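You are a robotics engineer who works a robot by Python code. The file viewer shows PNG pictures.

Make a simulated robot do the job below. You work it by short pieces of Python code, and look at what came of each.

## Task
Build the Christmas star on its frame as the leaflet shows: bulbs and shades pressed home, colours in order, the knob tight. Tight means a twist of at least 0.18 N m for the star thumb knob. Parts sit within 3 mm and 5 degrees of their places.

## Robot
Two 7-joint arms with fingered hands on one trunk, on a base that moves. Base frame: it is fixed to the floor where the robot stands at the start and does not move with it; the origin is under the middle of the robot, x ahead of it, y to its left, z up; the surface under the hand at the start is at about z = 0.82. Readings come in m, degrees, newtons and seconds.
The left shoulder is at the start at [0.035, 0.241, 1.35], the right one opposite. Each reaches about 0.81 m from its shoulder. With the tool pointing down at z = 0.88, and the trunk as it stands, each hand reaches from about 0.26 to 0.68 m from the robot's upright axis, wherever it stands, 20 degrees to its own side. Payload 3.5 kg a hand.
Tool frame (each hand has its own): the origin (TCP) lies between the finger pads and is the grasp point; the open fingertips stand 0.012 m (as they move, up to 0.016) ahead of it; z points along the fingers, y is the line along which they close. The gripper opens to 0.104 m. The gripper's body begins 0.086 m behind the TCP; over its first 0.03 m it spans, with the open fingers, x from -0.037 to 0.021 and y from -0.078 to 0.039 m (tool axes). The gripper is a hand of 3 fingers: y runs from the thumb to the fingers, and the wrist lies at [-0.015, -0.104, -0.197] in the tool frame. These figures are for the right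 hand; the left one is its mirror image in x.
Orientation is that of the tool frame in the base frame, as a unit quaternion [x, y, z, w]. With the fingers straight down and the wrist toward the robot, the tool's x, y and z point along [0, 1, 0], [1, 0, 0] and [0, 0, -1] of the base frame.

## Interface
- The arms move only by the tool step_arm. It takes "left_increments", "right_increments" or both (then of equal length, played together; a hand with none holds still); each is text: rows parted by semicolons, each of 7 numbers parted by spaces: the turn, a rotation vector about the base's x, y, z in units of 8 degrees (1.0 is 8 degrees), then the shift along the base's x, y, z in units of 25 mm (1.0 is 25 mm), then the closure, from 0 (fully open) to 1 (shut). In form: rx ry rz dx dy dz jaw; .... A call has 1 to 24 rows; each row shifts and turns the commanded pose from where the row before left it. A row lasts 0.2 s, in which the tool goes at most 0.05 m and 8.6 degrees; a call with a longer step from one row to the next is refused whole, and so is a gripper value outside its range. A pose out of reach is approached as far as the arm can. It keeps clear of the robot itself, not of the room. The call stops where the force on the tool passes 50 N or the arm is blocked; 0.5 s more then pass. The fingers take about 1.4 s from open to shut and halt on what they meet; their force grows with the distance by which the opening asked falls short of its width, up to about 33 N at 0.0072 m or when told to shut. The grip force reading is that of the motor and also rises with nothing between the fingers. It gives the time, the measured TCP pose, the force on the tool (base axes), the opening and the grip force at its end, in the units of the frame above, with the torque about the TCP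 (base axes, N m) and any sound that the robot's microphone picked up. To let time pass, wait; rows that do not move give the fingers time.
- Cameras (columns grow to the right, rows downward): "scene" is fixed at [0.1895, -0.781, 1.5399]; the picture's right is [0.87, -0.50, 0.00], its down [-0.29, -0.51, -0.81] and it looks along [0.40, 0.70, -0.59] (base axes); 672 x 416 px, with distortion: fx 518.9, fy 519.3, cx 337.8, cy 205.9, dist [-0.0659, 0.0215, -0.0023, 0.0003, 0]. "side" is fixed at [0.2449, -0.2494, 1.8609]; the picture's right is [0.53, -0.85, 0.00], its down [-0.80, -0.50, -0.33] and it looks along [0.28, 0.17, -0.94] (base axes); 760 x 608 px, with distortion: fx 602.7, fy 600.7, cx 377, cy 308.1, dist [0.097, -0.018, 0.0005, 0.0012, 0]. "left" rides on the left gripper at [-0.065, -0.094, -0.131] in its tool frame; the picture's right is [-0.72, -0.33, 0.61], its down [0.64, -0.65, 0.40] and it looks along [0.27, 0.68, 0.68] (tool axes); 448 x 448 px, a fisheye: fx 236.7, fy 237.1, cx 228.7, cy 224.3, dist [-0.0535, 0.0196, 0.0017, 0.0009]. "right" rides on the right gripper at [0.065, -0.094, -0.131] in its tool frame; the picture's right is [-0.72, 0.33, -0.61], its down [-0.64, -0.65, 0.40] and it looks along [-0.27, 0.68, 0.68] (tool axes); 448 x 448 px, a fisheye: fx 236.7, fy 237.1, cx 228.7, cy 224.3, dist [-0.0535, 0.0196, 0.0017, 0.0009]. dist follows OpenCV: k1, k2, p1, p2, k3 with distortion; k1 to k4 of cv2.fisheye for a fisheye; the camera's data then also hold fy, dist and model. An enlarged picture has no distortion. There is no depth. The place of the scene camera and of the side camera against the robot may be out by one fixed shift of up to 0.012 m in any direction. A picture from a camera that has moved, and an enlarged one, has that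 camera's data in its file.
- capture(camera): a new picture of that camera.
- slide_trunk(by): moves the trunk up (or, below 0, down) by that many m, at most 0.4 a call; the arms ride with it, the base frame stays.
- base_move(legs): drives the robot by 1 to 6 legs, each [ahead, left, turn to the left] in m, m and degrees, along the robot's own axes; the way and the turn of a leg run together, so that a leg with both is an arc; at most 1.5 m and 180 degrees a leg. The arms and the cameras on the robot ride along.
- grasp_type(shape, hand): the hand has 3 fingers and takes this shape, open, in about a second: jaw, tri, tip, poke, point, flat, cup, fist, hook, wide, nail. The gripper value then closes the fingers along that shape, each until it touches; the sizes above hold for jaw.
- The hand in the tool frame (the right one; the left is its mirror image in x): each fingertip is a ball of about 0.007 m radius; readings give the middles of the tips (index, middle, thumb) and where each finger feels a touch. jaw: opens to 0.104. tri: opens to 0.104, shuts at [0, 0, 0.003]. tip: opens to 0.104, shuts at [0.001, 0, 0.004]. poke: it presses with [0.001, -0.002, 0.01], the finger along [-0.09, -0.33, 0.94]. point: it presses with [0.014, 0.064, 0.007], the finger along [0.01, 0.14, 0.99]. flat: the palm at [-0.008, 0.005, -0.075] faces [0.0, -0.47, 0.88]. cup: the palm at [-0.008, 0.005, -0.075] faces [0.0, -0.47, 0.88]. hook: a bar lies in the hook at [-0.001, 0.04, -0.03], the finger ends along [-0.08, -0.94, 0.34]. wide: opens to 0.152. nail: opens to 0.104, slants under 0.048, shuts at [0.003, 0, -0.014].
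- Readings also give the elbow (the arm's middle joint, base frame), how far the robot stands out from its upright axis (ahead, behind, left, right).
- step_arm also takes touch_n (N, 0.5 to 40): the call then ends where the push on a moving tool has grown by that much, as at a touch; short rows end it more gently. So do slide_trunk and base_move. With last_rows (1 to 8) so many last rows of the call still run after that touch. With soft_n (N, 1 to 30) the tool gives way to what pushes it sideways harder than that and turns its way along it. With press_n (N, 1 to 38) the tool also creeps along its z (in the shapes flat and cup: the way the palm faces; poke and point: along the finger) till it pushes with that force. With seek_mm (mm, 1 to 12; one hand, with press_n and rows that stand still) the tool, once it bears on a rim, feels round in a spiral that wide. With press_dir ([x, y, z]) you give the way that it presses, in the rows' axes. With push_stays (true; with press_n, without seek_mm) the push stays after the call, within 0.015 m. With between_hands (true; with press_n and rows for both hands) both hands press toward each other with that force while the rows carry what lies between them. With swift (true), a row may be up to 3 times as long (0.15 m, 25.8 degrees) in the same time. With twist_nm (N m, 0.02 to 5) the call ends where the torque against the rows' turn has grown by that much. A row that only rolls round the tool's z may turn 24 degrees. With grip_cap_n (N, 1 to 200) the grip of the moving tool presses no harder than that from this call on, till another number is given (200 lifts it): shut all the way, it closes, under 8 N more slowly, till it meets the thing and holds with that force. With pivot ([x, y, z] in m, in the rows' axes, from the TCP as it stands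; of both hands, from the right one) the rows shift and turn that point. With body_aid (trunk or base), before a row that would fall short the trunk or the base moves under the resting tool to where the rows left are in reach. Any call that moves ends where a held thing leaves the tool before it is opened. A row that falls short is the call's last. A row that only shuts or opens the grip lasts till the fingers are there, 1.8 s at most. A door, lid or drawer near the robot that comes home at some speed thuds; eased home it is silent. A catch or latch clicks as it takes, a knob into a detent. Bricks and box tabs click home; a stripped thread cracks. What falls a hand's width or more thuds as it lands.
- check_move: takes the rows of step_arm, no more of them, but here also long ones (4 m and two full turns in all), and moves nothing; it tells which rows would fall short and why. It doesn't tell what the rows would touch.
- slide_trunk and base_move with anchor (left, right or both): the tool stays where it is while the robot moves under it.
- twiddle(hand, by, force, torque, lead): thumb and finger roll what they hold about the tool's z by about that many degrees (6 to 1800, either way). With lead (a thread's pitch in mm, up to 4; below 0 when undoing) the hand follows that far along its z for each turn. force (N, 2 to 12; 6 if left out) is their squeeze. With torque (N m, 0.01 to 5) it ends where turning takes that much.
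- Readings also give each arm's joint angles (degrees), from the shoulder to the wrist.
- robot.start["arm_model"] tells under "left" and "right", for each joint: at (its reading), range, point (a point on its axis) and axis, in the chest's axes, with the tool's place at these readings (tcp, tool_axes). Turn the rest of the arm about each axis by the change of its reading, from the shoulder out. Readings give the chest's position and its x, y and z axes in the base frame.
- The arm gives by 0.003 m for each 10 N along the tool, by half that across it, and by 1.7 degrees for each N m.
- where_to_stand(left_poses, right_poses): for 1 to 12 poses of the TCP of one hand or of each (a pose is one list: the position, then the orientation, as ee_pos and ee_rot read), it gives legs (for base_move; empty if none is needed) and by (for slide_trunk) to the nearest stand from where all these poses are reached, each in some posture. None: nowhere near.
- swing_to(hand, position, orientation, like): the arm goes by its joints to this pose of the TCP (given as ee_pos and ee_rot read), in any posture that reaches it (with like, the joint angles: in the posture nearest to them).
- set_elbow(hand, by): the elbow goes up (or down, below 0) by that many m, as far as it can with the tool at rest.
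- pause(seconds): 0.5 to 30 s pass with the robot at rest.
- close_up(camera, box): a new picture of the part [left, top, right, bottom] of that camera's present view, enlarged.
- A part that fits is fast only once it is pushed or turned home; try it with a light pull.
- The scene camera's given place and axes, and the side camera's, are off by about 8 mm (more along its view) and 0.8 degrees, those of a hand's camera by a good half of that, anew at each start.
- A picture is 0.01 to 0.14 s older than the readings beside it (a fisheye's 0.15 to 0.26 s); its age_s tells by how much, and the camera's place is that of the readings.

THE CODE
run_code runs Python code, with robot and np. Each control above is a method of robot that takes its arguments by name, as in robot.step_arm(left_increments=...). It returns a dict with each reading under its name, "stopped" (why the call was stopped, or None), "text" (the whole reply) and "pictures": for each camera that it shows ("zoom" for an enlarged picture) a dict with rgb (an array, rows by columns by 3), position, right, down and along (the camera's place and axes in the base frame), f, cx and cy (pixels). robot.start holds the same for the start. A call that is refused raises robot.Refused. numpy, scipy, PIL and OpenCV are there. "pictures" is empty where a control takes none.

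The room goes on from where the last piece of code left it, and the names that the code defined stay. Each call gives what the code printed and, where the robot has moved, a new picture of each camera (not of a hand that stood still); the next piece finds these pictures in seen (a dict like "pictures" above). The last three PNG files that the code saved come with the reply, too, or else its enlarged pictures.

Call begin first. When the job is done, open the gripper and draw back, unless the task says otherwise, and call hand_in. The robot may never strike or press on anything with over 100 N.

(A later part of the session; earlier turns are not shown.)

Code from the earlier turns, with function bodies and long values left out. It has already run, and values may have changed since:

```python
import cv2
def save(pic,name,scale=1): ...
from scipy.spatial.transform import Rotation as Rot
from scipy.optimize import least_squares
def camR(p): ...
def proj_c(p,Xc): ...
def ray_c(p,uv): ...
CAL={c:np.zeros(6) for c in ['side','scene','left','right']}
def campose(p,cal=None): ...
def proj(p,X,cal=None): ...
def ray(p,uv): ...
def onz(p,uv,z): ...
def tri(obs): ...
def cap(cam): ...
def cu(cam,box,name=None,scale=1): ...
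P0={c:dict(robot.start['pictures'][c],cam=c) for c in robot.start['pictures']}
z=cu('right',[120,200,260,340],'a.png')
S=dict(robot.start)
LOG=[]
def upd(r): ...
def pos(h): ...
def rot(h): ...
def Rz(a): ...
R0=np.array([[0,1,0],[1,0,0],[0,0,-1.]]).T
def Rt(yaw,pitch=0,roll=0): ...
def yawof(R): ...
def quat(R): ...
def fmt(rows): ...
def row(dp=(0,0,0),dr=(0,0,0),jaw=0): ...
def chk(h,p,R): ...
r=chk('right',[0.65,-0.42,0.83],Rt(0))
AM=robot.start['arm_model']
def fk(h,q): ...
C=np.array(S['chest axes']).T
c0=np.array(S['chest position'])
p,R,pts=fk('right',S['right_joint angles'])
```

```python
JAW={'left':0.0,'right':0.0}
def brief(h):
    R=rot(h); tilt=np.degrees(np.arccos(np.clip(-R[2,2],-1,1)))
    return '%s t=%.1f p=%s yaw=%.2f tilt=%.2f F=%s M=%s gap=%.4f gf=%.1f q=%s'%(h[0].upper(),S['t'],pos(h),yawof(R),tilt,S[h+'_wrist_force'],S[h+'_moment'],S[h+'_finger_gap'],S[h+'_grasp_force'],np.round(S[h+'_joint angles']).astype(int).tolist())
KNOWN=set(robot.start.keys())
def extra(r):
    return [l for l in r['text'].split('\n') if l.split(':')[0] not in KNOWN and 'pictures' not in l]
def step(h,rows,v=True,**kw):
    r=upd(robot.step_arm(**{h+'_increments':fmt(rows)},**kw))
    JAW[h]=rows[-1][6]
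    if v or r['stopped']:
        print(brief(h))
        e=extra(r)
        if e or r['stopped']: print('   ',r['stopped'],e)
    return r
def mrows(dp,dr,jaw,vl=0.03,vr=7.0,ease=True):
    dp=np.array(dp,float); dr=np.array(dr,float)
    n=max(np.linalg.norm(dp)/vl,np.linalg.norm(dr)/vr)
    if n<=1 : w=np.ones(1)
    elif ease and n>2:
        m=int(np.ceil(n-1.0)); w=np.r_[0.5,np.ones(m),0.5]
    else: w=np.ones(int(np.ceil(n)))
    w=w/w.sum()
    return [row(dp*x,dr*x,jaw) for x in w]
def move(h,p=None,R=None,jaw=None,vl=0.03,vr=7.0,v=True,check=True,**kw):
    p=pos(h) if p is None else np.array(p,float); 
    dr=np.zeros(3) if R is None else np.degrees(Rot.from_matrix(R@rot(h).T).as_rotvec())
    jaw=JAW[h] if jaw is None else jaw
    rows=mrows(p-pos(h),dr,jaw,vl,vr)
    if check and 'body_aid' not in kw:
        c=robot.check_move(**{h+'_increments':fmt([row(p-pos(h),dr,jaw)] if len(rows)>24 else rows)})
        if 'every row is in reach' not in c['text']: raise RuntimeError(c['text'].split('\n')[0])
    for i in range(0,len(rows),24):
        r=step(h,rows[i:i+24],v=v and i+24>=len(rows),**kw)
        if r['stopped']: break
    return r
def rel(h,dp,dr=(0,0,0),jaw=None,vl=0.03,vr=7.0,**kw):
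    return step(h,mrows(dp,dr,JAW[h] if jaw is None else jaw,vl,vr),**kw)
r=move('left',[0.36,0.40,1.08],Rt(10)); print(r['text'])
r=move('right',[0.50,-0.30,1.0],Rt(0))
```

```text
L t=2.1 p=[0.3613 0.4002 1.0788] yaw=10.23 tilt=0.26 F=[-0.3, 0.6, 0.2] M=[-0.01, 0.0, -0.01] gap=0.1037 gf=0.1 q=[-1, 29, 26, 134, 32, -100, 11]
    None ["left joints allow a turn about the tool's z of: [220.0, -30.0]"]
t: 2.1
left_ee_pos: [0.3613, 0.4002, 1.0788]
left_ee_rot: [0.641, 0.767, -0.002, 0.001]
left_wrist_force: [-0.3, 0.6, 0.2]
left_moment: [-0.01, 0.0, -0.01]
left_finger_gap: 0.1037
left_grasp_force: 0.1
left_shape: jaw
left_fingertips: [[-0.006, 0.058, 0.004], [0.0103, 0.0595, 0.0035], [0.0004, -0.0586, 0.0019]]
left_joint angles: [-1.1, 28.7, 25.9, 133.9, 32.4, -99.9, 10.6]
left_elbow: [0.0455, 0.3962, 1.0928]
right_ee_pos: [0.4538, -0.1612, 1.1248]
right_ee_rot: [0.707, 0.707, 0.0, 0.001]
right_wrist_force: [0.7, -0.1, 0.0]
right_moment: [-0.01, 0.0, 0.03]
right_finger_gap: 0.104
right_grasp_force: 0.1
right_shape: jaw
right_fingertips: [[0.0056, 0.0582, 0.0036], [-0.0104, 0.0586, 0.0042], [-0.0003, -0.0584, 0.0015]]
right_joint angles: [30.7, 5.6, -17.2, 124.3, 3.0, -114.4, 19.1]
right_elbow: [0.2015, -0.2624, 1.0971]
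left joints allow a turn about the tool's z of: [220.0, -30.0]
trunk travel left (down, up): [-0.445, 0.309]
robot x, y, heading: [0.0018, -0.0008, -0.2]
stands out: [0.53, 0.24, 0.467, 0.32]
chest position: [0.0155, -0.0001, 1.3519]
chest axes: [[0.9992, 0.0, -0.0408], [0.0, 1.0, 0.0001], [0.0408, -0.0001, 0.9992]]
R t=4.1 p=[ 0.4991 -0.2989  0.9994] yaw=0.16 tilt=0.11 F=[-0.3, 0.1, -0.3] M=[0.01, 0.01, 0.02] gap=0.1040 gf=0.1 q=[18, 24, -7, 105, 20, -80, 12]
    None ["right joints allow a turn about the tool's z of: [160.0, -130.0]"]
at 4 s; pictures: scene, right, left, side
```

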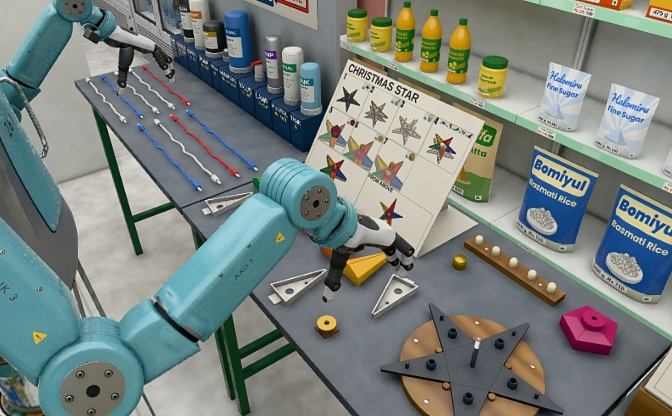

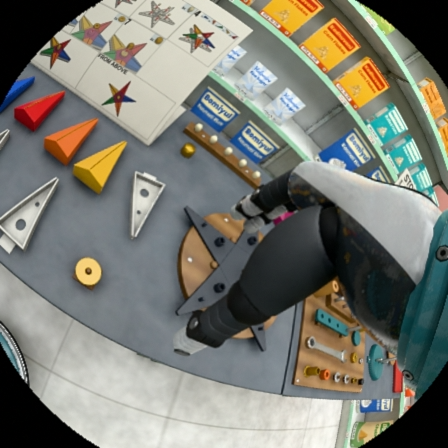

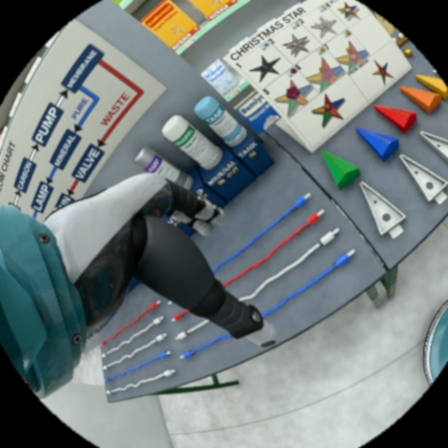

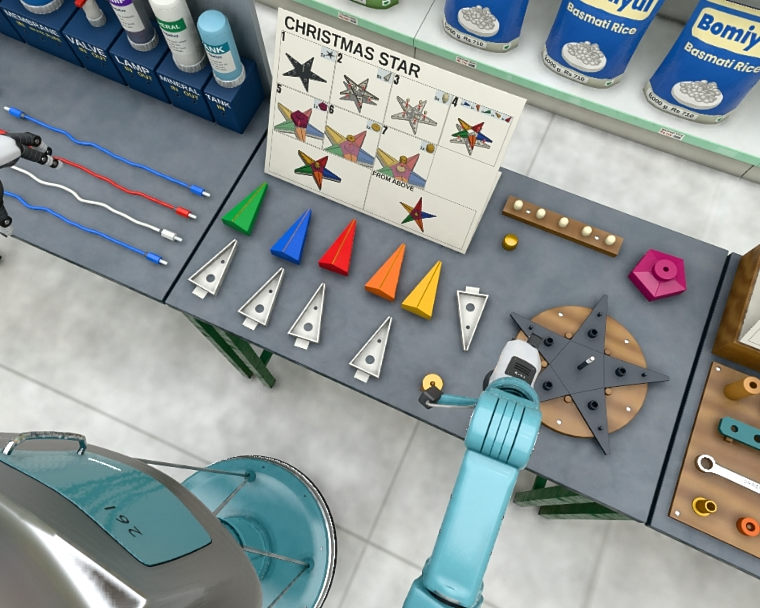

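```python
def zoom_on(cam,X,margin=6,name=None,scale=1,full=None,minsize=0):
    p=full or cap(cam); uv=proj(p,X); h,w=p['rgb'].shape[:2]
    lo=uv.min(0)-margin; hi=uv.max(0)+margin
    c=(lo+hi)/2; s=np.maximum(hi-lo,minsize); a=w/h
    s=np.array([max(s[0],s[1]*a,w/6),0]); s[1]=s[0]/a
    s=np.minimum(s,[w,h])
    lo=np.clip(c-s/2,0,np.array([w,h])-s); hi=lo+s
    z=cu(cam,[lo[0],lo[1],hi[0],hi[1]],name,scale); return z
def ring(c,r,n=12): 
    a=np.linspace(0,2*np.pi,n,endpoint=False); return np.array(c)+np.c_[r*np.cos(a),r*np.sin(a),0*a]
FC=np.array([0.645,-0.424,0.83])
VIEWS=[]
def tagp(p,h):
    p['tcp']=pos(h); p['R']=rot(h); return p
def grab(h,targets):
    f=tagp(cap(h),h); out=[f]
    for c,r in targets:
        uv=proj(f,c)[0]
        if np.hypot(uv[0]-224,uv[1]-224)<205:
            out.append(tagp(zoom_on(h,ring(c,r),2,full=f),h))
    VIEWS.append(out); return out
TG=[(FC,0.13),([0.64,-0.2,0.82],0.06),([0.46,-0.09,0.82],0.06),([0.46,0.03,0.82],0.06),([0.44,0.18,0.82],0.1),([0.87,-0.27,0.83],0.1)]
grab('right',TG)
for p,R in [([0.52,-0.45,0.98],Rt(0)),([0.50,-0.47,1.0],Rt(-45)),([0.52,-0.36,1.0],Rt(-30,20)),([0.50,-0.16,0.98],Rt(-10,10)),([0.46,-0.05,0.98],Rt(50)),([0.50,-0.25,1.0],Rt(90,10))]:
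    move('right',p,R); grab('right',TG)
def mosaic(ims,cols,name,size=None):
    ims=[i['rgb'] if isinstance(i,dict) else i for i in ims]
    if size: ims=[cv2.resize(i,(int(i.shape[1]*size/i.shape[0]),size),interpolation=cv2.INTER_AREA if i.shape[0]>size else cv2.INTER_CUBIC) for i in ims]
    H=max(i.shape[0] for i in ims); W=max(i.shape[1] for i in ims); n=-(-len(ims)//cols)
    M=np.zeros((H*n,W*cols,3),np.uint8)
    for k,i in enumerate(ims): M[(k//cols)*H:(k//cols)*H+i.shape[0],(k%cols)*W:(k%cols)*W+i.shape[1]]=i
    save(M,name)
mosaic([v[0] for v in VIEWS],4,'a.png',360); print([len(v) for v in VIEWS])
```

```text
R t=6.0 p=[ 0.5195 -0.4511  0.9799] yaw=0.00 tilt=0.11 F=[0.0, -0.9, 0.4] M=[0.0, -0.03, 0.0] gap=0.1040 gf=0.0 q=[22, 35, 3, 82, 38, -68, -8]
    None ["right joints allow a turn about the tool's z of: [130.0, -60.0]"]
R t=8.1 p=[ 0.5016 -0.4699  1.0005] yaw=-45.08 tilt=0.46 F=[0.6, 0.2, -0.9] M=[0.0, -0.02, 0.02] gap=0.1040 gf=0.1 q=[22, 26, 5, 92, 2, -85, 37]
    None ["right joints allow a turn about the tool's z of: [90.0, -110.0]"]
R t=9.5 p=[ 0.5191 -0.3602  1.0022] yaw=-30.30 tilt=19.77 F=[-0.3, 0.2, -0.2] M=[0.0, 0.02, 0.03] gap=0.1040 gf=0.1 q=[37, 20, -3, 80, 11, -99, 27]
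    None ["right joints allow a turn about the tool's z of: [70.0, -80.0]"]
R t=11.6 p=[ 0.5027 -0.1591  0.9773] yaw=-9.95 tilt=9.92 F=[0.1, 0.3, 1.4] M=[-0.02, 0.0, -0.01] gap=0.1040 gf=0.1 q=[32, 13, -30, 95, 9, -93, 39]
    None ["right joints allow a turn about the tool's z of: [100.0, -120.0]"]
R t=14.0 p=[ 0.4583 -0.0526  0.98  ] yaw=49.87 tilt=0.34 F=[0.5, 0.2, 1.1] M=[0.0, 0.03, 0.01] gap=0.1040 gf=0.0 q=[32, 18, -40, 99, 37, -73, -6]
    None ["right joints allow a turn about the tool's z of: [80.0, -110.0]"]
R t=15.9 p=[ 0.5012 -0.2498  1.0011] yaw=90.36 tilt=9.52 F=[-0.1, -0.2, -0.4] M=[0.0, 0.01, 0.02] gap=0.1040 gf=0.1 q=[50, 32, -38, 70, 74, -90, -70]
    None ["right joints allow a turn about the tool's z of: [240.0, -50.0]"]
[4, 4, 2, 4, 6, 6, 6]
at 16 s; pictures: scene, right, side, a.png
```

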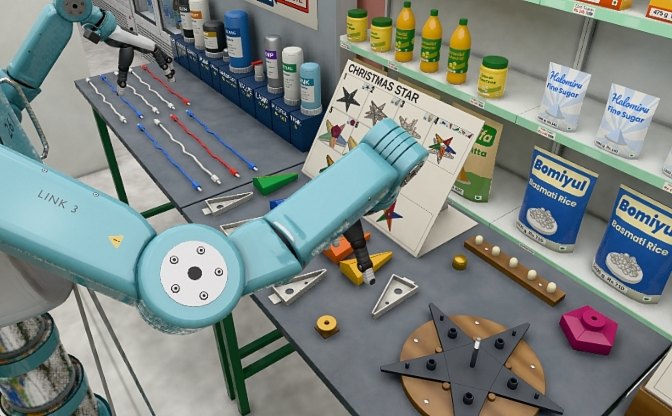

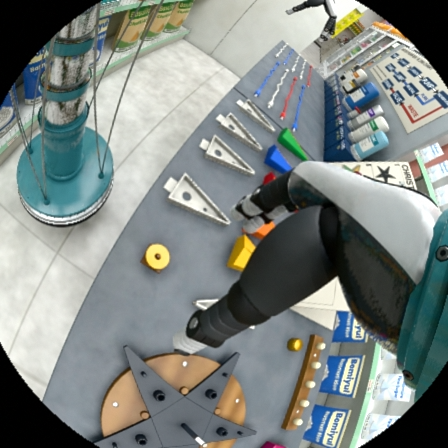

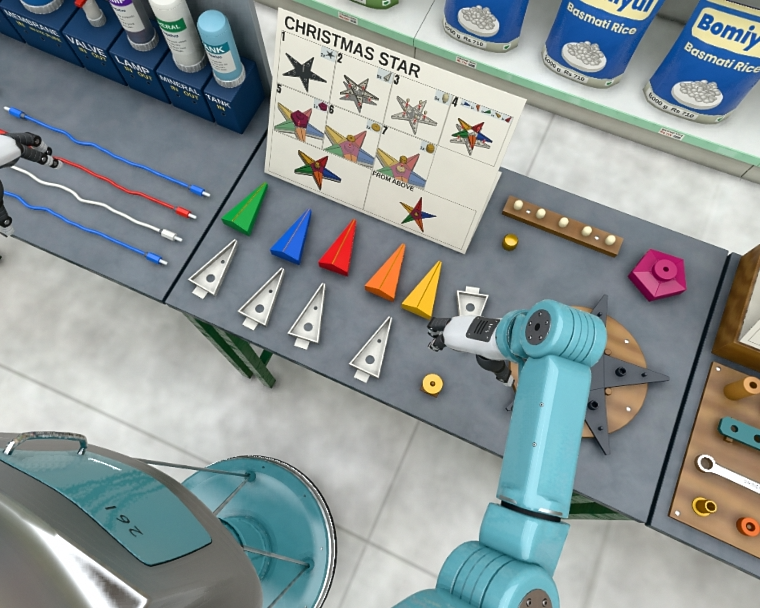

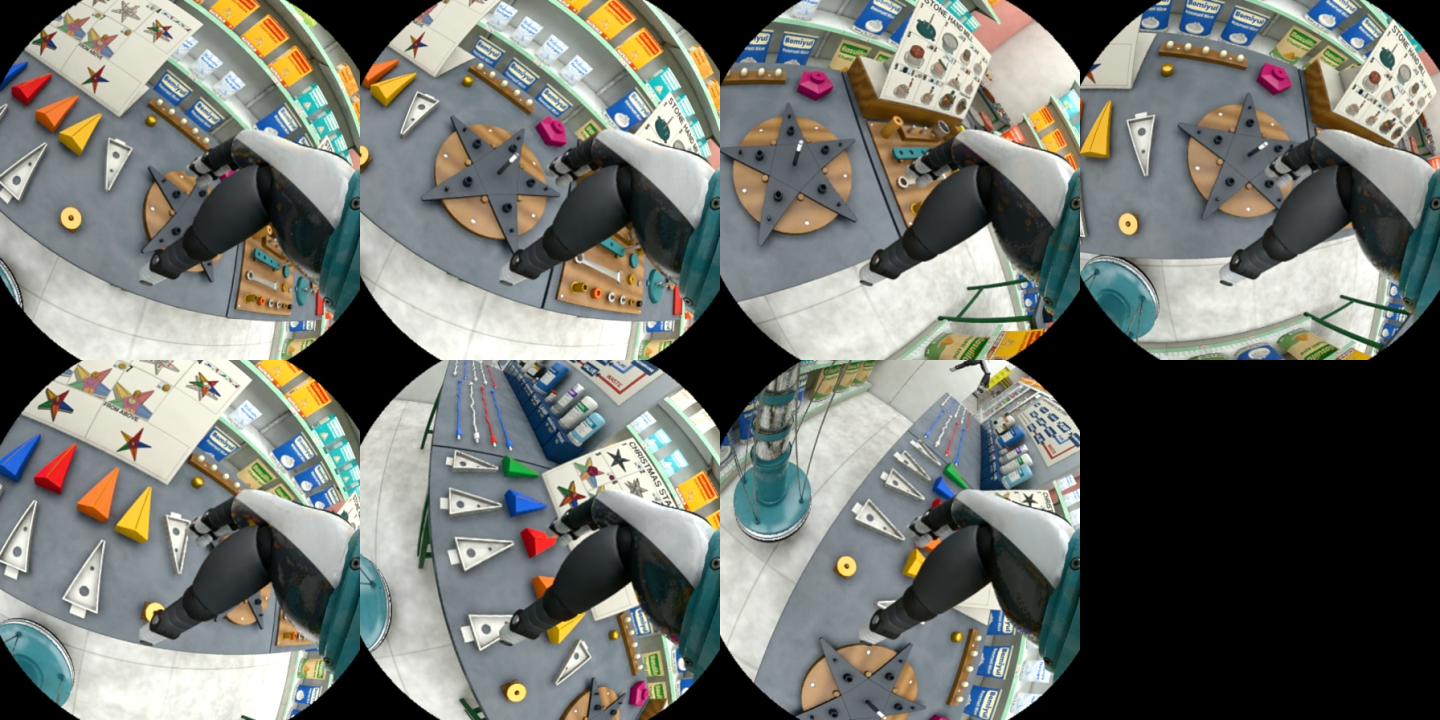

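```python
move('right',[0.40,-0.46,1.0],Rt(0))
REF={}
for k,(c,r) in {'frame':(FC,0.15),'t12':([0.44,0.18,0.82],0.11),'t34':([0.46,-0.03,0.82],0.11),'t5':([0.6,-0.2,0.82],0.12),'s1':([0.58,0.2,0.82],0.11),'s2':([0.61,-0.03,0.82],0.13),'bulbs':([0.87,-0.27,0.83],0.11),'hub':([0.88,-0.46,0.83],0.07)}.items():
    for cam in ['side','scene']:
        REF[cam,k]=zoom_on(cam,ring(c,r),4)
mosaic([REF['scene',k] for k in ['frame','t12','t34','t5','s1','s2']],3,'a.png',300)
r=upd(robot.base_move(legs=[[0.13,-0.25,0]])); print(r['text'])
```

```text
R t=19.1 p=[ 0.3992 -0.4588  0.9994] yaw=-0.16 tilt=0.36 F=[0.0, 0.6, -1.3] M=[-0.02, -0.02, -0.02] gap=0.1040 gf=0.1 q=[-16, 63, 10, 110, 53, -53, 16]
    None ["right joints allow a turn about the tool's z of: [80.0, -180.0]"]
t: 21.4
left_ee_pos: [0.4877, 0.1492, 1.078]
left_ee_rot: [0.641, 0.768, -0.003, 0.0]
left_wrist_force: [0.0, -0.1, -0.1]
left_moment: [0.01, 0.01, -0.01]
left_finger_gap: 0.1037
left_grasp_force: 0.1
left_shape: jaw
left_fingertips: [[-0.006, 0.058, 0.004], [0.0103, 0.0595, 0.0035], [0.0004, -0.0586, 0.0019]]
left_joint angles: [-1.0, 28.8, 25.8, 134.0, 32.4, -100.2, 10.7]
left_elbow: [0.1724, 0.1461, 1.0913]
right_ee_pos: [0.5294, -0.7078, 0.9973]
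right_ee_rot: [0.706, 0.708, -0.003, -0.002]
right_wrist_force: [-0.3, -0.2, 0.6]
right_moment: [0.01, 0.02, 0.01]
right_finger_gap: 0.104
right_grasp_force: 0.1
right_shape: jaw
right_fingertips: [[0.0056, 0.0582, 0.0036], [-0.0104, 0.0586, 0.0042], [-0.0003, -0.0584, 0.0015]]
right_joint angles: [-16.4, 62.9, 9.9, 109.5, 52.8, -53.5, 16.2]
right_elbow: [0.1508, -0.7628, 1.2156]
trunk travel left (down, up): [-0.445, 0.309]
robot x, y, heading: [0.1333, -0.2541, 0.2]
stands out: [0.475, 0.24, 0.467, 0.581]
chest position: [0.143, -0.2519, 1.3501]
chest axes: [[0.9991, 0.0049, -0.0411], [-0.0049, 1.0, 0.0005], [0.0411, -0.0003, 0.9992]]
at 21 s; pictures: scene, right, left, side, a.png
```

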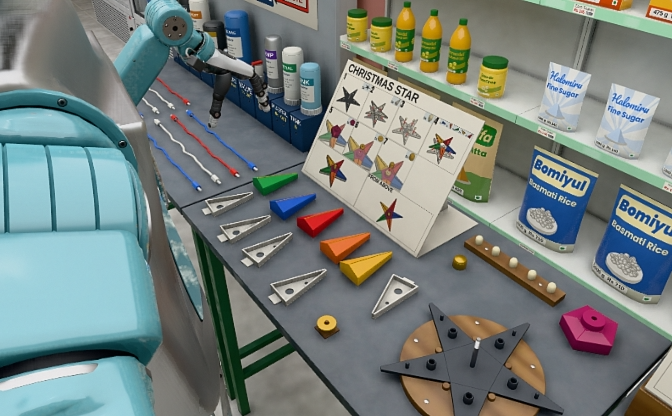

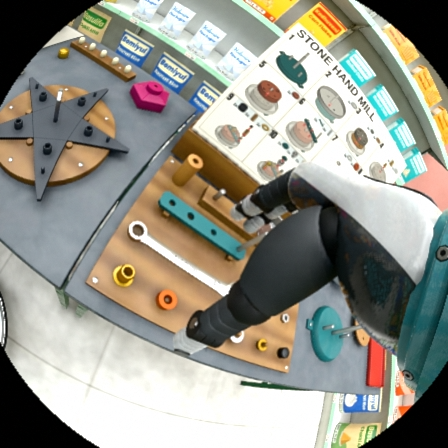

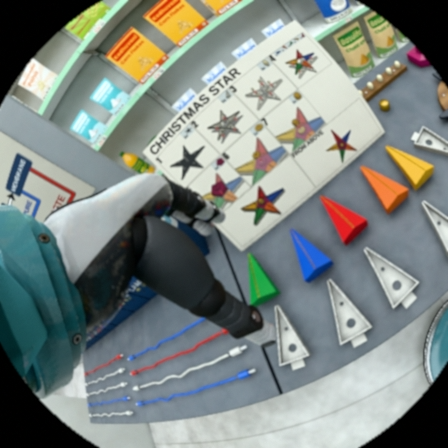

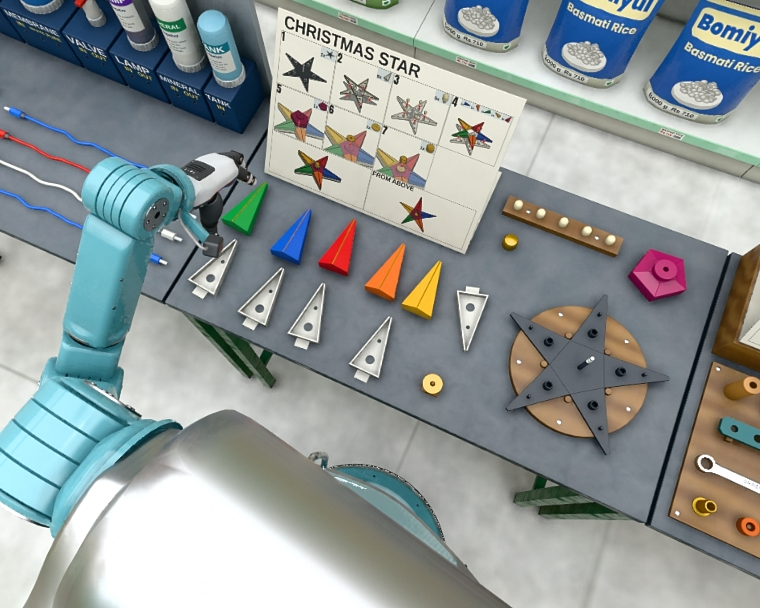

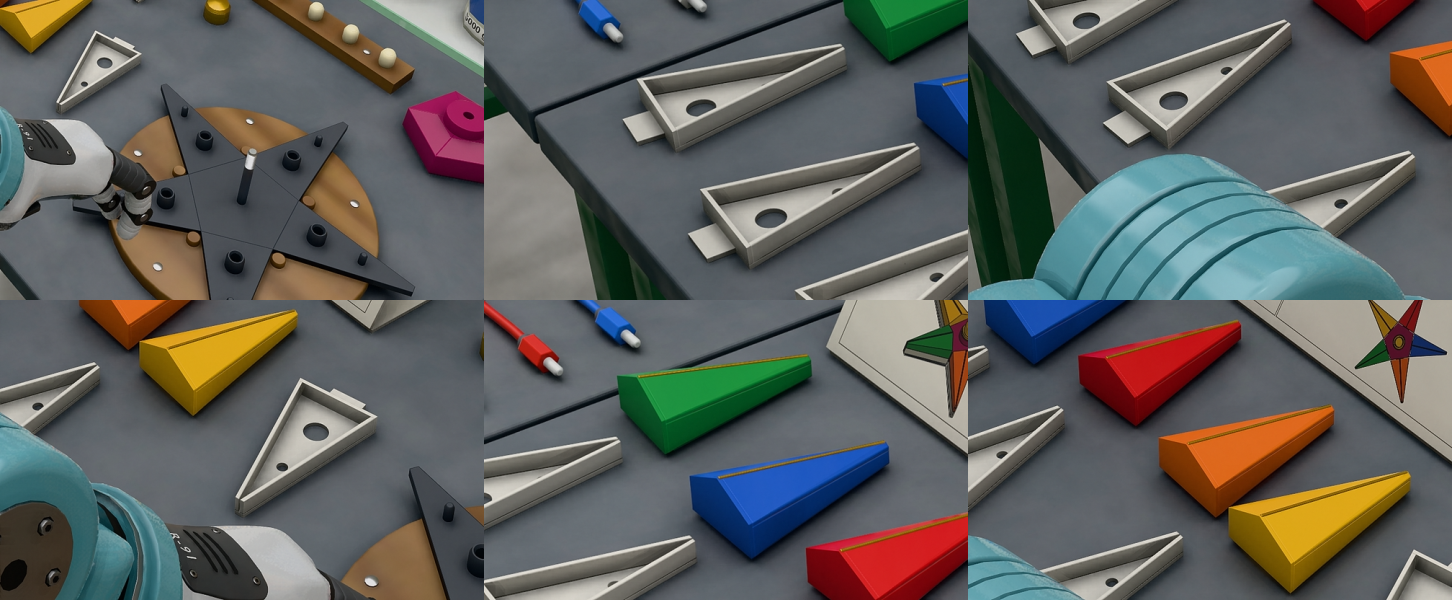

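```python
for k,(c,r) in {'frame':(FC,0.15),'t34':([0.46,-0.03,0.82],0.11),'t5':([0.6,-0.2,0.82],0.12),'s2':([0.61,-0.03,0.82],0.13),'bulbs':([0.87,-0.27,0.83],0.11),'hub':([0.88,-0.46,0.83],0.07)}.items():
    for cam in ['side','scene']:
        REF[cam,k]=zoom_on(cam,ring(c,r),4)
grab('right',TG)
move('right',[0.55,-0.56,1.02],Rt(10)); grab('right',TG)
for p,R in [([0.62,-0.52,0.97],Rt(40)),([0.66,-0.48,0.98],Rt(90)),([0.72,-0.42,1.0],Rt(90,-10)),([0.62,-0.40,0.97],Rt(-20,-10)),([0.56,-0.36,0.98],Rt(-70))]:
    try:
        move('right',p,R); grab('right',TG)
    except RuntimeError as e: print(e)
mosaic([v[0] for v in VIEWS[7:]],4,'a.png',360); print([len(v) for v in VIEWS])
save(REF['side','frame'],'b.png'); save(REF['scene','frame'],'c.png')
```

```text
R t=23.2 p=[ 0.5512 -0.5623  1.0197] yaw=9.82 tilt=0.23 F=[1.9, -0.6, -0.7] M=[0.01, 0.0, 0.01] gap=0.1040 gf=0.0 q=[8, 54, -14, 122, 40, -70, 26]
    None ["right joints allow a turn about the tool's z of: [100.0, -200.0]"]
R t=24.7 p=[ 0.6204 -0.5161  0.9713] yaw=40.20 tilt=0.16 F=[-0.2, 0.1, -0.2] M=[0.04, -0.01, 0.02] gap=0.1040 gf=0.1 q=[28, 44, -29, 94, 60, -61, -18]
    None ["right joints allow a turn about the tool's z of: [210.0, -110.0]"]
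R t=27.0 p=[ 0.6602 -0.4823  0.9816] yaw=90.00 tilt=0.41 F=[0.3, 0.6, 0.4] M=[-0.02, 0.0, -0.02] gap=0.1040 gf=0.0 q=[54, 27, -38, 52, 82, -85, -82]
    None ["right joints allow a turn about the tool's z of: [210.0, -20.0]"]
right hand would fall short: row 3, 4 (row 3: the arm is stretched; short by 0.01 m and 1.0 degrees; the last pose is in reach with the trunk moved by -0.15 m; with body_aid the robot looks for a place from which the rows are in reach)
R t=30.8 p=[ 0.621  -0.4013  0.9696] yaw=-19.93 tilt=9.83 F=[0.0, 0.8, 0.4] M=[0.01, 0.02, 0.03] gap=0.1040 gf=0.0 q=[19, 11, -35, 105, -20, -85, 54]
    None ["right joints allow a turn about the tool's z of: [50.0, -240.0]"]
R t=34.9 p=[ 0.5575 -0.3584  0.9804] yaw=-70.08 tilt=0.11 F=[0.3, -0.3, -0.4] M=[-0.02, -0.02, 0.01] gap=0.1038 gf=0.2 q=[77, 12, -104, 92, 58, -107, 154]
    None ["right joints allow a turn about the tool's z of: [30.0, -130.0]"]
[4, 4, 2, 4, 6, 6, 6, 3, 4, 4, 7, 3, 2]
at 35 s; pictures: scene, right, side, a.png, b.png, c.png
```

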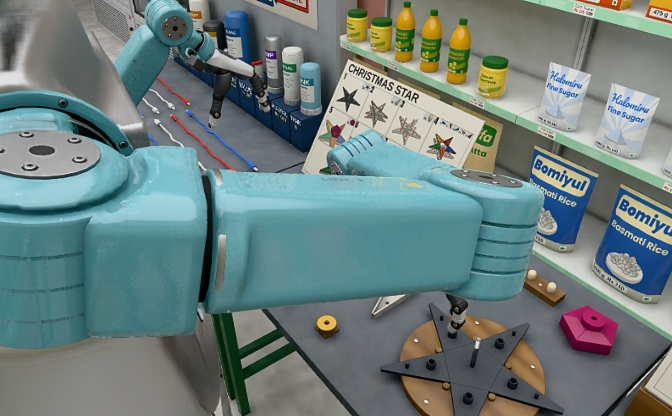

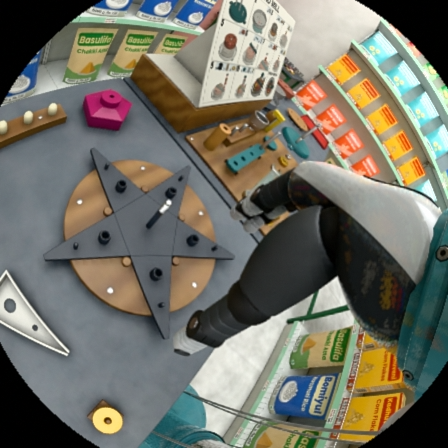

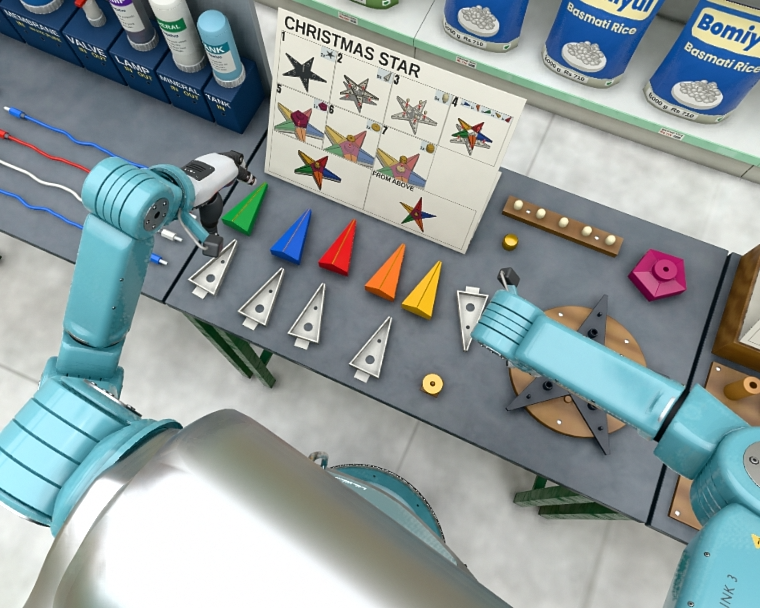

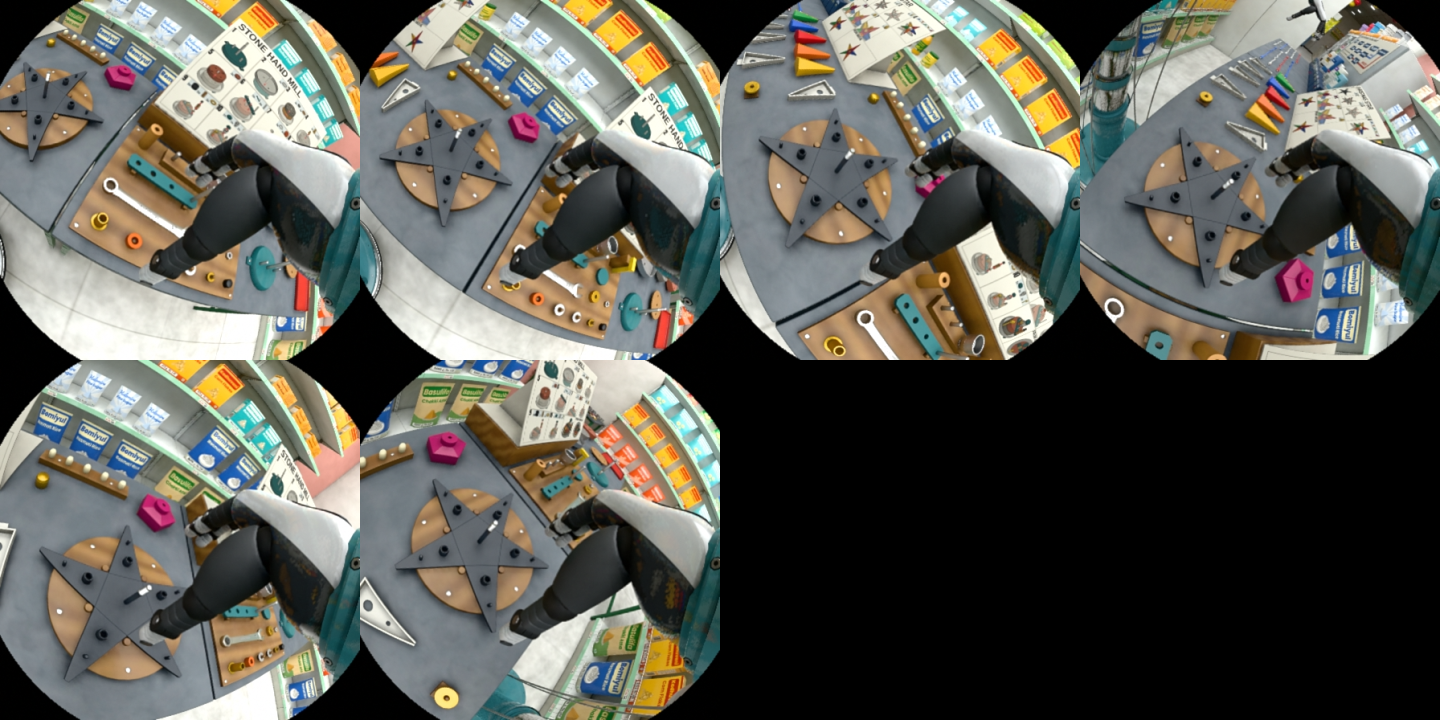

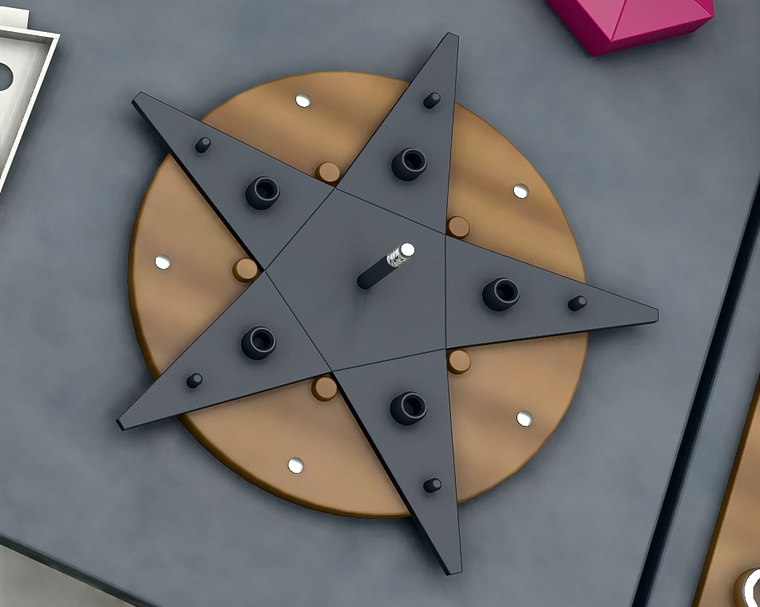

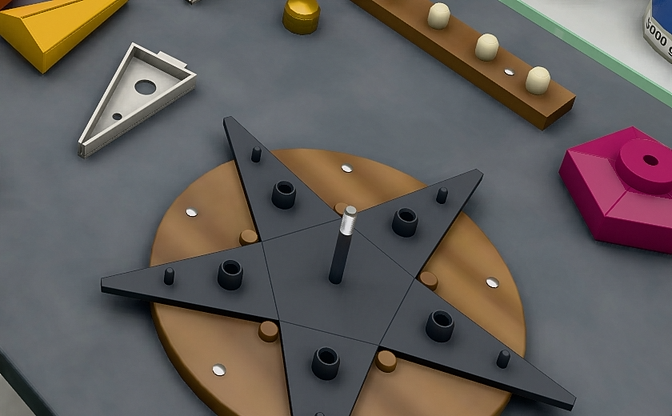

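```python
from scipy import ndimage as ndi
def blobs(p,kind):
    im=p['rgb'].astype(float); R,G,B=im[...,0],im[...,1],im[...,2]
    if kind=='screw':
        m=(B>0.72*R)&(im.mean(2)>70)
    else:
        g=im.mean(2); m=g<(135 if p['cam']!='scene' else 100)
    lab,n=ndi.label(m); out=[]
    for i,s in enumerate(ndi.find_objects(lab)):
        a=(lab[s]==i+1); A=a.sum()
        if A<8 or A>6000: continue
        y0,y1,x0,x1=s[0].start-5,s[0].stop+5,s[1].start-5,s[1].stop+5
        if y0<0 or x0<0 or y1>m.shape[0] or x1>m.shape[1]: continue
        a=ndi.binary_fill_holes(lab[y0:y1,x0:x1]==i+1); A=a.sum(); sub=im[y0:y1,x0:x1]
        rg=ndi.binary_dilation(a,iterations=4)&~ndi.binary_dilation(a,iterations=2)
        yy,xx=np.nonzero(a); ev=np.linalg.eigvalsh(np.cov(xx,yy))
        if ev[0]<=0 or abs(A/(4*np.pi*np.sqrt(ev.prod()))-1)>0.08: continue
        c=sub[rg]
        if kind=='screw' and np.mean(c[:,2]<0.68*c[:,0])<0.97: continue
        if kind=='hole' and np.mean((c.min(1)>(135 if p['cam']!='scene' else 100)))<0.9: continue
        out.append((xx.mean()+x0,yy.mean()+y0,np.sqrt(ev[1])*2))
    return out
F3={}
zs=REF['side','frame']
for i,uv in enumerate([(303,100),(521,191),(524,418),(295,465),(162,262)]): F3['s%d'%i]=onz(zs,uv,0.825)
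for i,uv in enumerate([(529,210),(599.5,237)]): F3['r%d'%i]=onz(P0['side'],uv,0.83)
for i,uv in enumerate([(210,278),(259,309),(307,326),(370,359.5),(471,307)]): F3['h%d'%i]=onz(P0['side'],uv,0.82)
ALLP=[p for v in VIEWS for p in v[1:]]+list(REF.values())
for vi,v in enumerate(VIEWS):
    for p in v: p['vi']=vi
for p in ALLP: p['bl']={k:blobs(p,k) for k in['screw','hole']}
def assoc(tol):
    obs=[]
    for p in ALLP:
        o,_=campose(p)
        for k,X in F3.items():
            bl=p['bl']['hole' if k[0]=='h' else 'screw']; best=None
            for b in bl:
                _,d=ray(p,b[:2]); e=np.linalg.norm(np.cross(X-o,d)); 
                rad=b[2]/p['f']*((X-o)@camR(p)[:,2])
                if k[0]=='h' and not 0.006<rad<0.016: continue
                if e<tol and (best is None or e<best[0]): best=(e,b)
            if best: obs.append((p,k,np.array(best[1][:2])))
    return obs
def ba(obs,cams=('side','scene','right')):
    keys=list(F3)
    def res(x):
        cal=dict(CAL); cal.update({c:x[6*i:6*i+6] for i,c in enumerate(cams)}); X=x[6*len(cams):].reshape(-1,3); out=[]
        for p,k,uv in obs:
            o,R=campose(p,cal); d=R@ray_c(p,uv); v=X[keys.index(k)]-o
            out.append((v-d*(v@d))/(0.0004 if p['cam'] in('side','scene') else 0.001))
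        return np.r_[np.ravel(out),x[:6*len(cams)]/np.tile([.01,.01,.01,.015,.015,.015],len(cams))]
    x0=np.r_[np.ravel([CAL[c] for c in cams]),np.ravel([F3[k] for k in keys])]
    s=least_squares(res,x0,loss='soft_l1',x_scale=0.01); x=s.x
    for i,c in enumerate(cams): CAL[c]=x[6*i:6*i+6]
    for k,X in zip(keys,x[6*len(cams):].reshape(-1,3)): F3[k]=X
    return res(x)[:3*len(obs)].reshape(-1,3)
for tol in (0.022,0.006):
    obs=assoc(tol); rr=ba(obs); print(len(obs))
for c in CAL: print(c,CAL[c][:3]*1000,np.degrees(CAL[c][3:]))
for k in F3: print(k,F3[k])
import collections
g=collections.defaultdict(list)
for (p,k,uv),r in zip(obs,rr): g[p.get('vi',p['cam'])].append(r*(0.4 if p['cam'] in('side','scene') else 1))
for k,v in g.items(): v=np.array(v); print(k,len(v),v.mean(0).round(2),v.std(0).round(2))
```

```text
126
127
side [ 1.4865 -3.7234  0.9319] [-0.2613 -0.1157 -0.2475]
scene [-2.3468 -6.1571 26.2368] [ 0.471 -0.452  0.022]
left [0. 0. 0.] [0. 0. 0.]
right [ 6.3531  0.6395 -0.2319] [ 0.2089 -0.0761  0.0206]
s0 [ 0.7085 -0.3427  0.8425]
s1 [ 0.7234 -0.4593  0.8422]
s2 [ 0.6174 -0.5096  0.843 ]
s3 [ 0.5371 -0.4239  0.8423]
s4 [ 0.5933 -0.321   0.8428]
r0 [ 0.86   -0.2004  0.8428]
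r1 [ 0.8766 -0.3311  0.8426]
h0 [0.4371 0.2284 0.8324]
h1 [0.4366 0.119  0.8315]
h2 [0.4539 0.0254 0.8318]
h3 [ 0.4614 -0.1002  0.8316]
h4 [ 0.6401 -0.2015  0.8312]
0 5 [0.84 3.91 0.41] [0.54 0.51 0.36]
1 8 [-0.22  2.33  0.18] [0.44 0.54 0.47]
2 5 [0.67 1.49 0.25] [0.52 0.68 0.25]
3 7 [ 0.02 -1.61  0.49] [0.61 0.61 0.72]
4 6 [-2.11 -0.58 -1.1 ] [0.49 0.76 0.68]
5 7 [ 0.12 -0.4   0.09] [0.36 0.47 0.48]
6 8 [-0.04  0.67  0.58] [0.65 0.55 0.87]
7 11 [-0.14  0.42  0.23] [0.32 0.26 0.22]
8 11 [ 0.44 -3.94 -1.46] [0.54 0.86 0.55]
9 8 [-0.93 -0.54 -0.86] [0.35 0.24 0.37]
10 11 [ 0.42  0.35 -0.19] [1.12 0.53 0.7 ]
11 5 [1.3  0.19 0.86] [0.68 0.72 0.19]
12 5 [ 0.14 -0.56  0.23] [0.68 0.65 0.39]
side 15 [ 0.  0. -0.] [0.11 0.11 0.04]
scene 15 [0. 0. 0.] [0.07 0.08 0.07]
at 35 s; pictures: none, as the robot has not moved
```

```python
def wait(s=0.6): return upd(robot.pause(seconds=s))
print(brief('right')); wait(1); print(brief('right')); 
OLDV=VIEWS; VIEWS=[]
grab('right',TG)
for p,R in [([0.58,-0.40,0.98],Rt(-35)),([0.60,-0.47,0.96],Rt(0,-10)),([0.55,-0.56,1.02],Rt(10)),([0.62,-0.52,0.97],Rt(40)),([0.64,-0.48,0.98],Rt(85)),([0.60,-0.30,1.0],Rt(100,-10)),([0.52,-0.2,0.96],Rt(70)),([0.50,-0.16,0.96],Rt(20,10)),([0.55,-0.30,0.95],Rt(0,10))]:
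    try:
        move('right',p,R,v=False); a=pos('right'); wait(0.8); print(brief('right'),(pos('right')-a)*1000); grab('right',TG)
    except RuntimeError as e: print(e)
for vi,v in enumerate(VIEWS):
    for p in v: p['vi']=vi
ALLP=[p for v in VIEWS for p in v[1:]]+list(REF.values())
for p in ALLP: p['bl']={k:blobs(p,k) for k in['screw','hole']}
for tol in (0.008,0.005):
    obs=assoc(tol); rr=ba(obs); print(len(obs))
for c in CAL: print(c,CAL[c][:3]*1000,np.degrees(CAL[c][3:]))
for k in F3: print(k,F3[k])
g=collections.defaultdict(list)
for (p,k,uv),r in zip(obs,rr): g[p.get('vi',p['cam'])].append(r*(0.4 if p['cam'] in('side','scene') else 1))
for k,v in g.items(): v=np.array(v); print(k,len(v),v.mean(0).round(2),v.std(0).round(2))
```

```text
R t=34.9 p=[ 0.5575 -0.3584  0.9804] yaw=-70.08 tilt=0.11 F=[0.3, -0.3, -0.4] M=[-0.02, -0.02, 0.01] gap=0.1038 gf=0.2 q=[77, 12, -104, 92, 58, -107, 154]
R t=35.9 p=[ 0.5576 -0.3587  0.9804] yaw=-69.96 tilt=0.16 F=[-0.5, -0.6, -0.6] M=[0.0, -0.02, 0.04] gap=0.1038 gf=0.1 q=[77, 12, -104, 92, 58, -107, 154]
R t=38.3 p=[ 0.5798 -0.4007  0.9785] yaw=-35.13 tilt=0.11 F=[0.2, -0.2, 0.2] M=[-0.02, 0.04, 0.0] gap=0.1038 gf=0.0 q=[84, 26, -114, 107, 42, -88, 129] [0.3 0.  0.2]
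R t=40.8 p=[ 0.6039 -0.4706  0.9602] yaw=-0.26 tilt=9.74 F=[0.1, 0.7, -0.7] M=[-0.02, 0.01, 0.02] gap=0.1038 gf=0.0 q=[84, 47, -124, 113, 9, -58, 108] [ 0.1 -0.1  0.1]
R t=43.3 p=[ 0.5492 -0.5604  1.0211] yaw=10.23 tilt=0.46 F=[0.4, 0.0, -0.7] M=[0.01, 0.02, -0.01] gap=0.1038 gf=0.1 q=[96, 74, -122, 123, 37, -42, 65] [ 0.3 -0.2 -0.5]
R t=45.8 p=[ 0.6191 -0.5185  0.9696] yaw=39.69 tilt=0.34 F=[0.8, -0.1, -0.7] M=[-0.02, 0.02, -0.01] gap=0.1038 gf=0.1 q=[93, 54, -127, 94, 86, -17, 2] [ 0.1  0.3 -0.3]
R t=48.5 p=[ 0.6402 -0.4802  0.9807] yaw=85.07 tilt=0.36 F=[0.3, 0.6, 0.4] M=[0.0, 0.0, 0.01] gap=0.1038 gf=0.0 q=[77, 42, -97, 66, 126, -55, -79] [ 0.1 -0.2 -0.1]
R t=51.2 p=[ 0.6019 -0.301   0.9986] yaw=100.14 tilt=9.79 F=[-0.1, 0.2, -0.9] M=[0.0, 0.01, -0.03] gap=0.1038 gf=0.0 q=[76, 27, -96, 70, 129, -52, -79] [-0.3 -0.2 -0.1]
R t=54.0 p=[ 0.5187 -0.1996  0.9592] yaw=70.19 tilt=0.41 F=[0.3, 0.2, -0.6] M=[0.0, -0.03, -0.03] gap=0.1038 gf=0.0 q=[85, 14, -119, 97, 54, -27, 36] [ 0.  -0.2 -0.1]
R t=57.0 p=[ 0.498  -0.1608  0.9624] yaw=20.10 tilt=9.80 F=[-0.3, 0.2, -0.4] M=[-0.01, 0.0, 0.0] gap=0.1038 gf=0.0 q=[73, 1, -104, 94, 42, -73, 85] [ 0.3 -0.4  0.1]
R t=59.4 p=[ 0.5509 -0.2988  0.9491] yaw=-0.07 tilt=9.98 F=[0.3, -0.2, -0.5] M=[0.02, -0.02, 0.0] gap=0.1038 gf=0.1 q=[73, 22, -104, 102, 39, -74, 94] [-0.3  0.1 -0.2]
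108
108
side [ 1.6709 -0.6496  8.5018] [-0.1464 -0.0866 -0.0771]
scene [-3.4481 -0.9401 31.3757] [ 0.4956 -0.3109  0.1538]
left [0. 0. 0.] [0. 0. 0.]
right [2.7209 2.7423 4.9317] [ 0.1407 -0.0692  0.0282]
s0 [ 0.7089 -0.3428  0.8359]
s1 [ 0.7233 -0.4593  0.836 ]
s2 [ 0.6171 -0.509   0.8369]
s3 [ 0.5372 -0.4236  0.8364]
s4 [ 0.5938 -0.3208  0.8364]
r0 [ 0.861  -0.2009  0.836 ]
r1 [ 0.8774 -0.3317  0.8358]
h0 [0.4395 0.2283 0.8266]
h1 [0.4387 0.1189 0.8259]
h2 [0.4558 0.0256 0.8256]
h3 [ 0.4631 -0.0997  0.8249]
h4 [ 0.6411 -0.2015  0.8246]
0 5 [ 0.09 -0.26  0.15] [0.08 0.19 0.11]
1 5 [ 0.46 -0.02  0.38] [0.17 0.17 0.11]
2 7 [-0.42 -0.09 -0.52] [0.29 0.29 0.41]
3 11 [ 0.36 -0.06  0.23] [0.09 0.13 0.1 ]
4 8 [-0.35  0.11 -0.05] [0.21 0.17 0.13]
5 10 [0.  0.1 0.1] [0.26 0.13 0.13]
6 10 [ 0.05 -0.11 -0.09] [0.14 0.13 0.23]
7 9 [0.39 0.09 0.34] [0.14 0.15 0.25]
8 7 [-0.45  0.12 -0.18] [0.77 0.29 0.14]
9 6 [-0.73  0.03 -0.76] [0.15 0.31 0.41]
side 15 [-0. -0. -0.] [0.09 0.06 0.03]
scene 15 [ 0.  0. -0.] [0.05 0.05 0.04]
at 59 s; pictures: scene, right, side, 236_zoom.png, 237_zoom.png, 238_zoom.png
```

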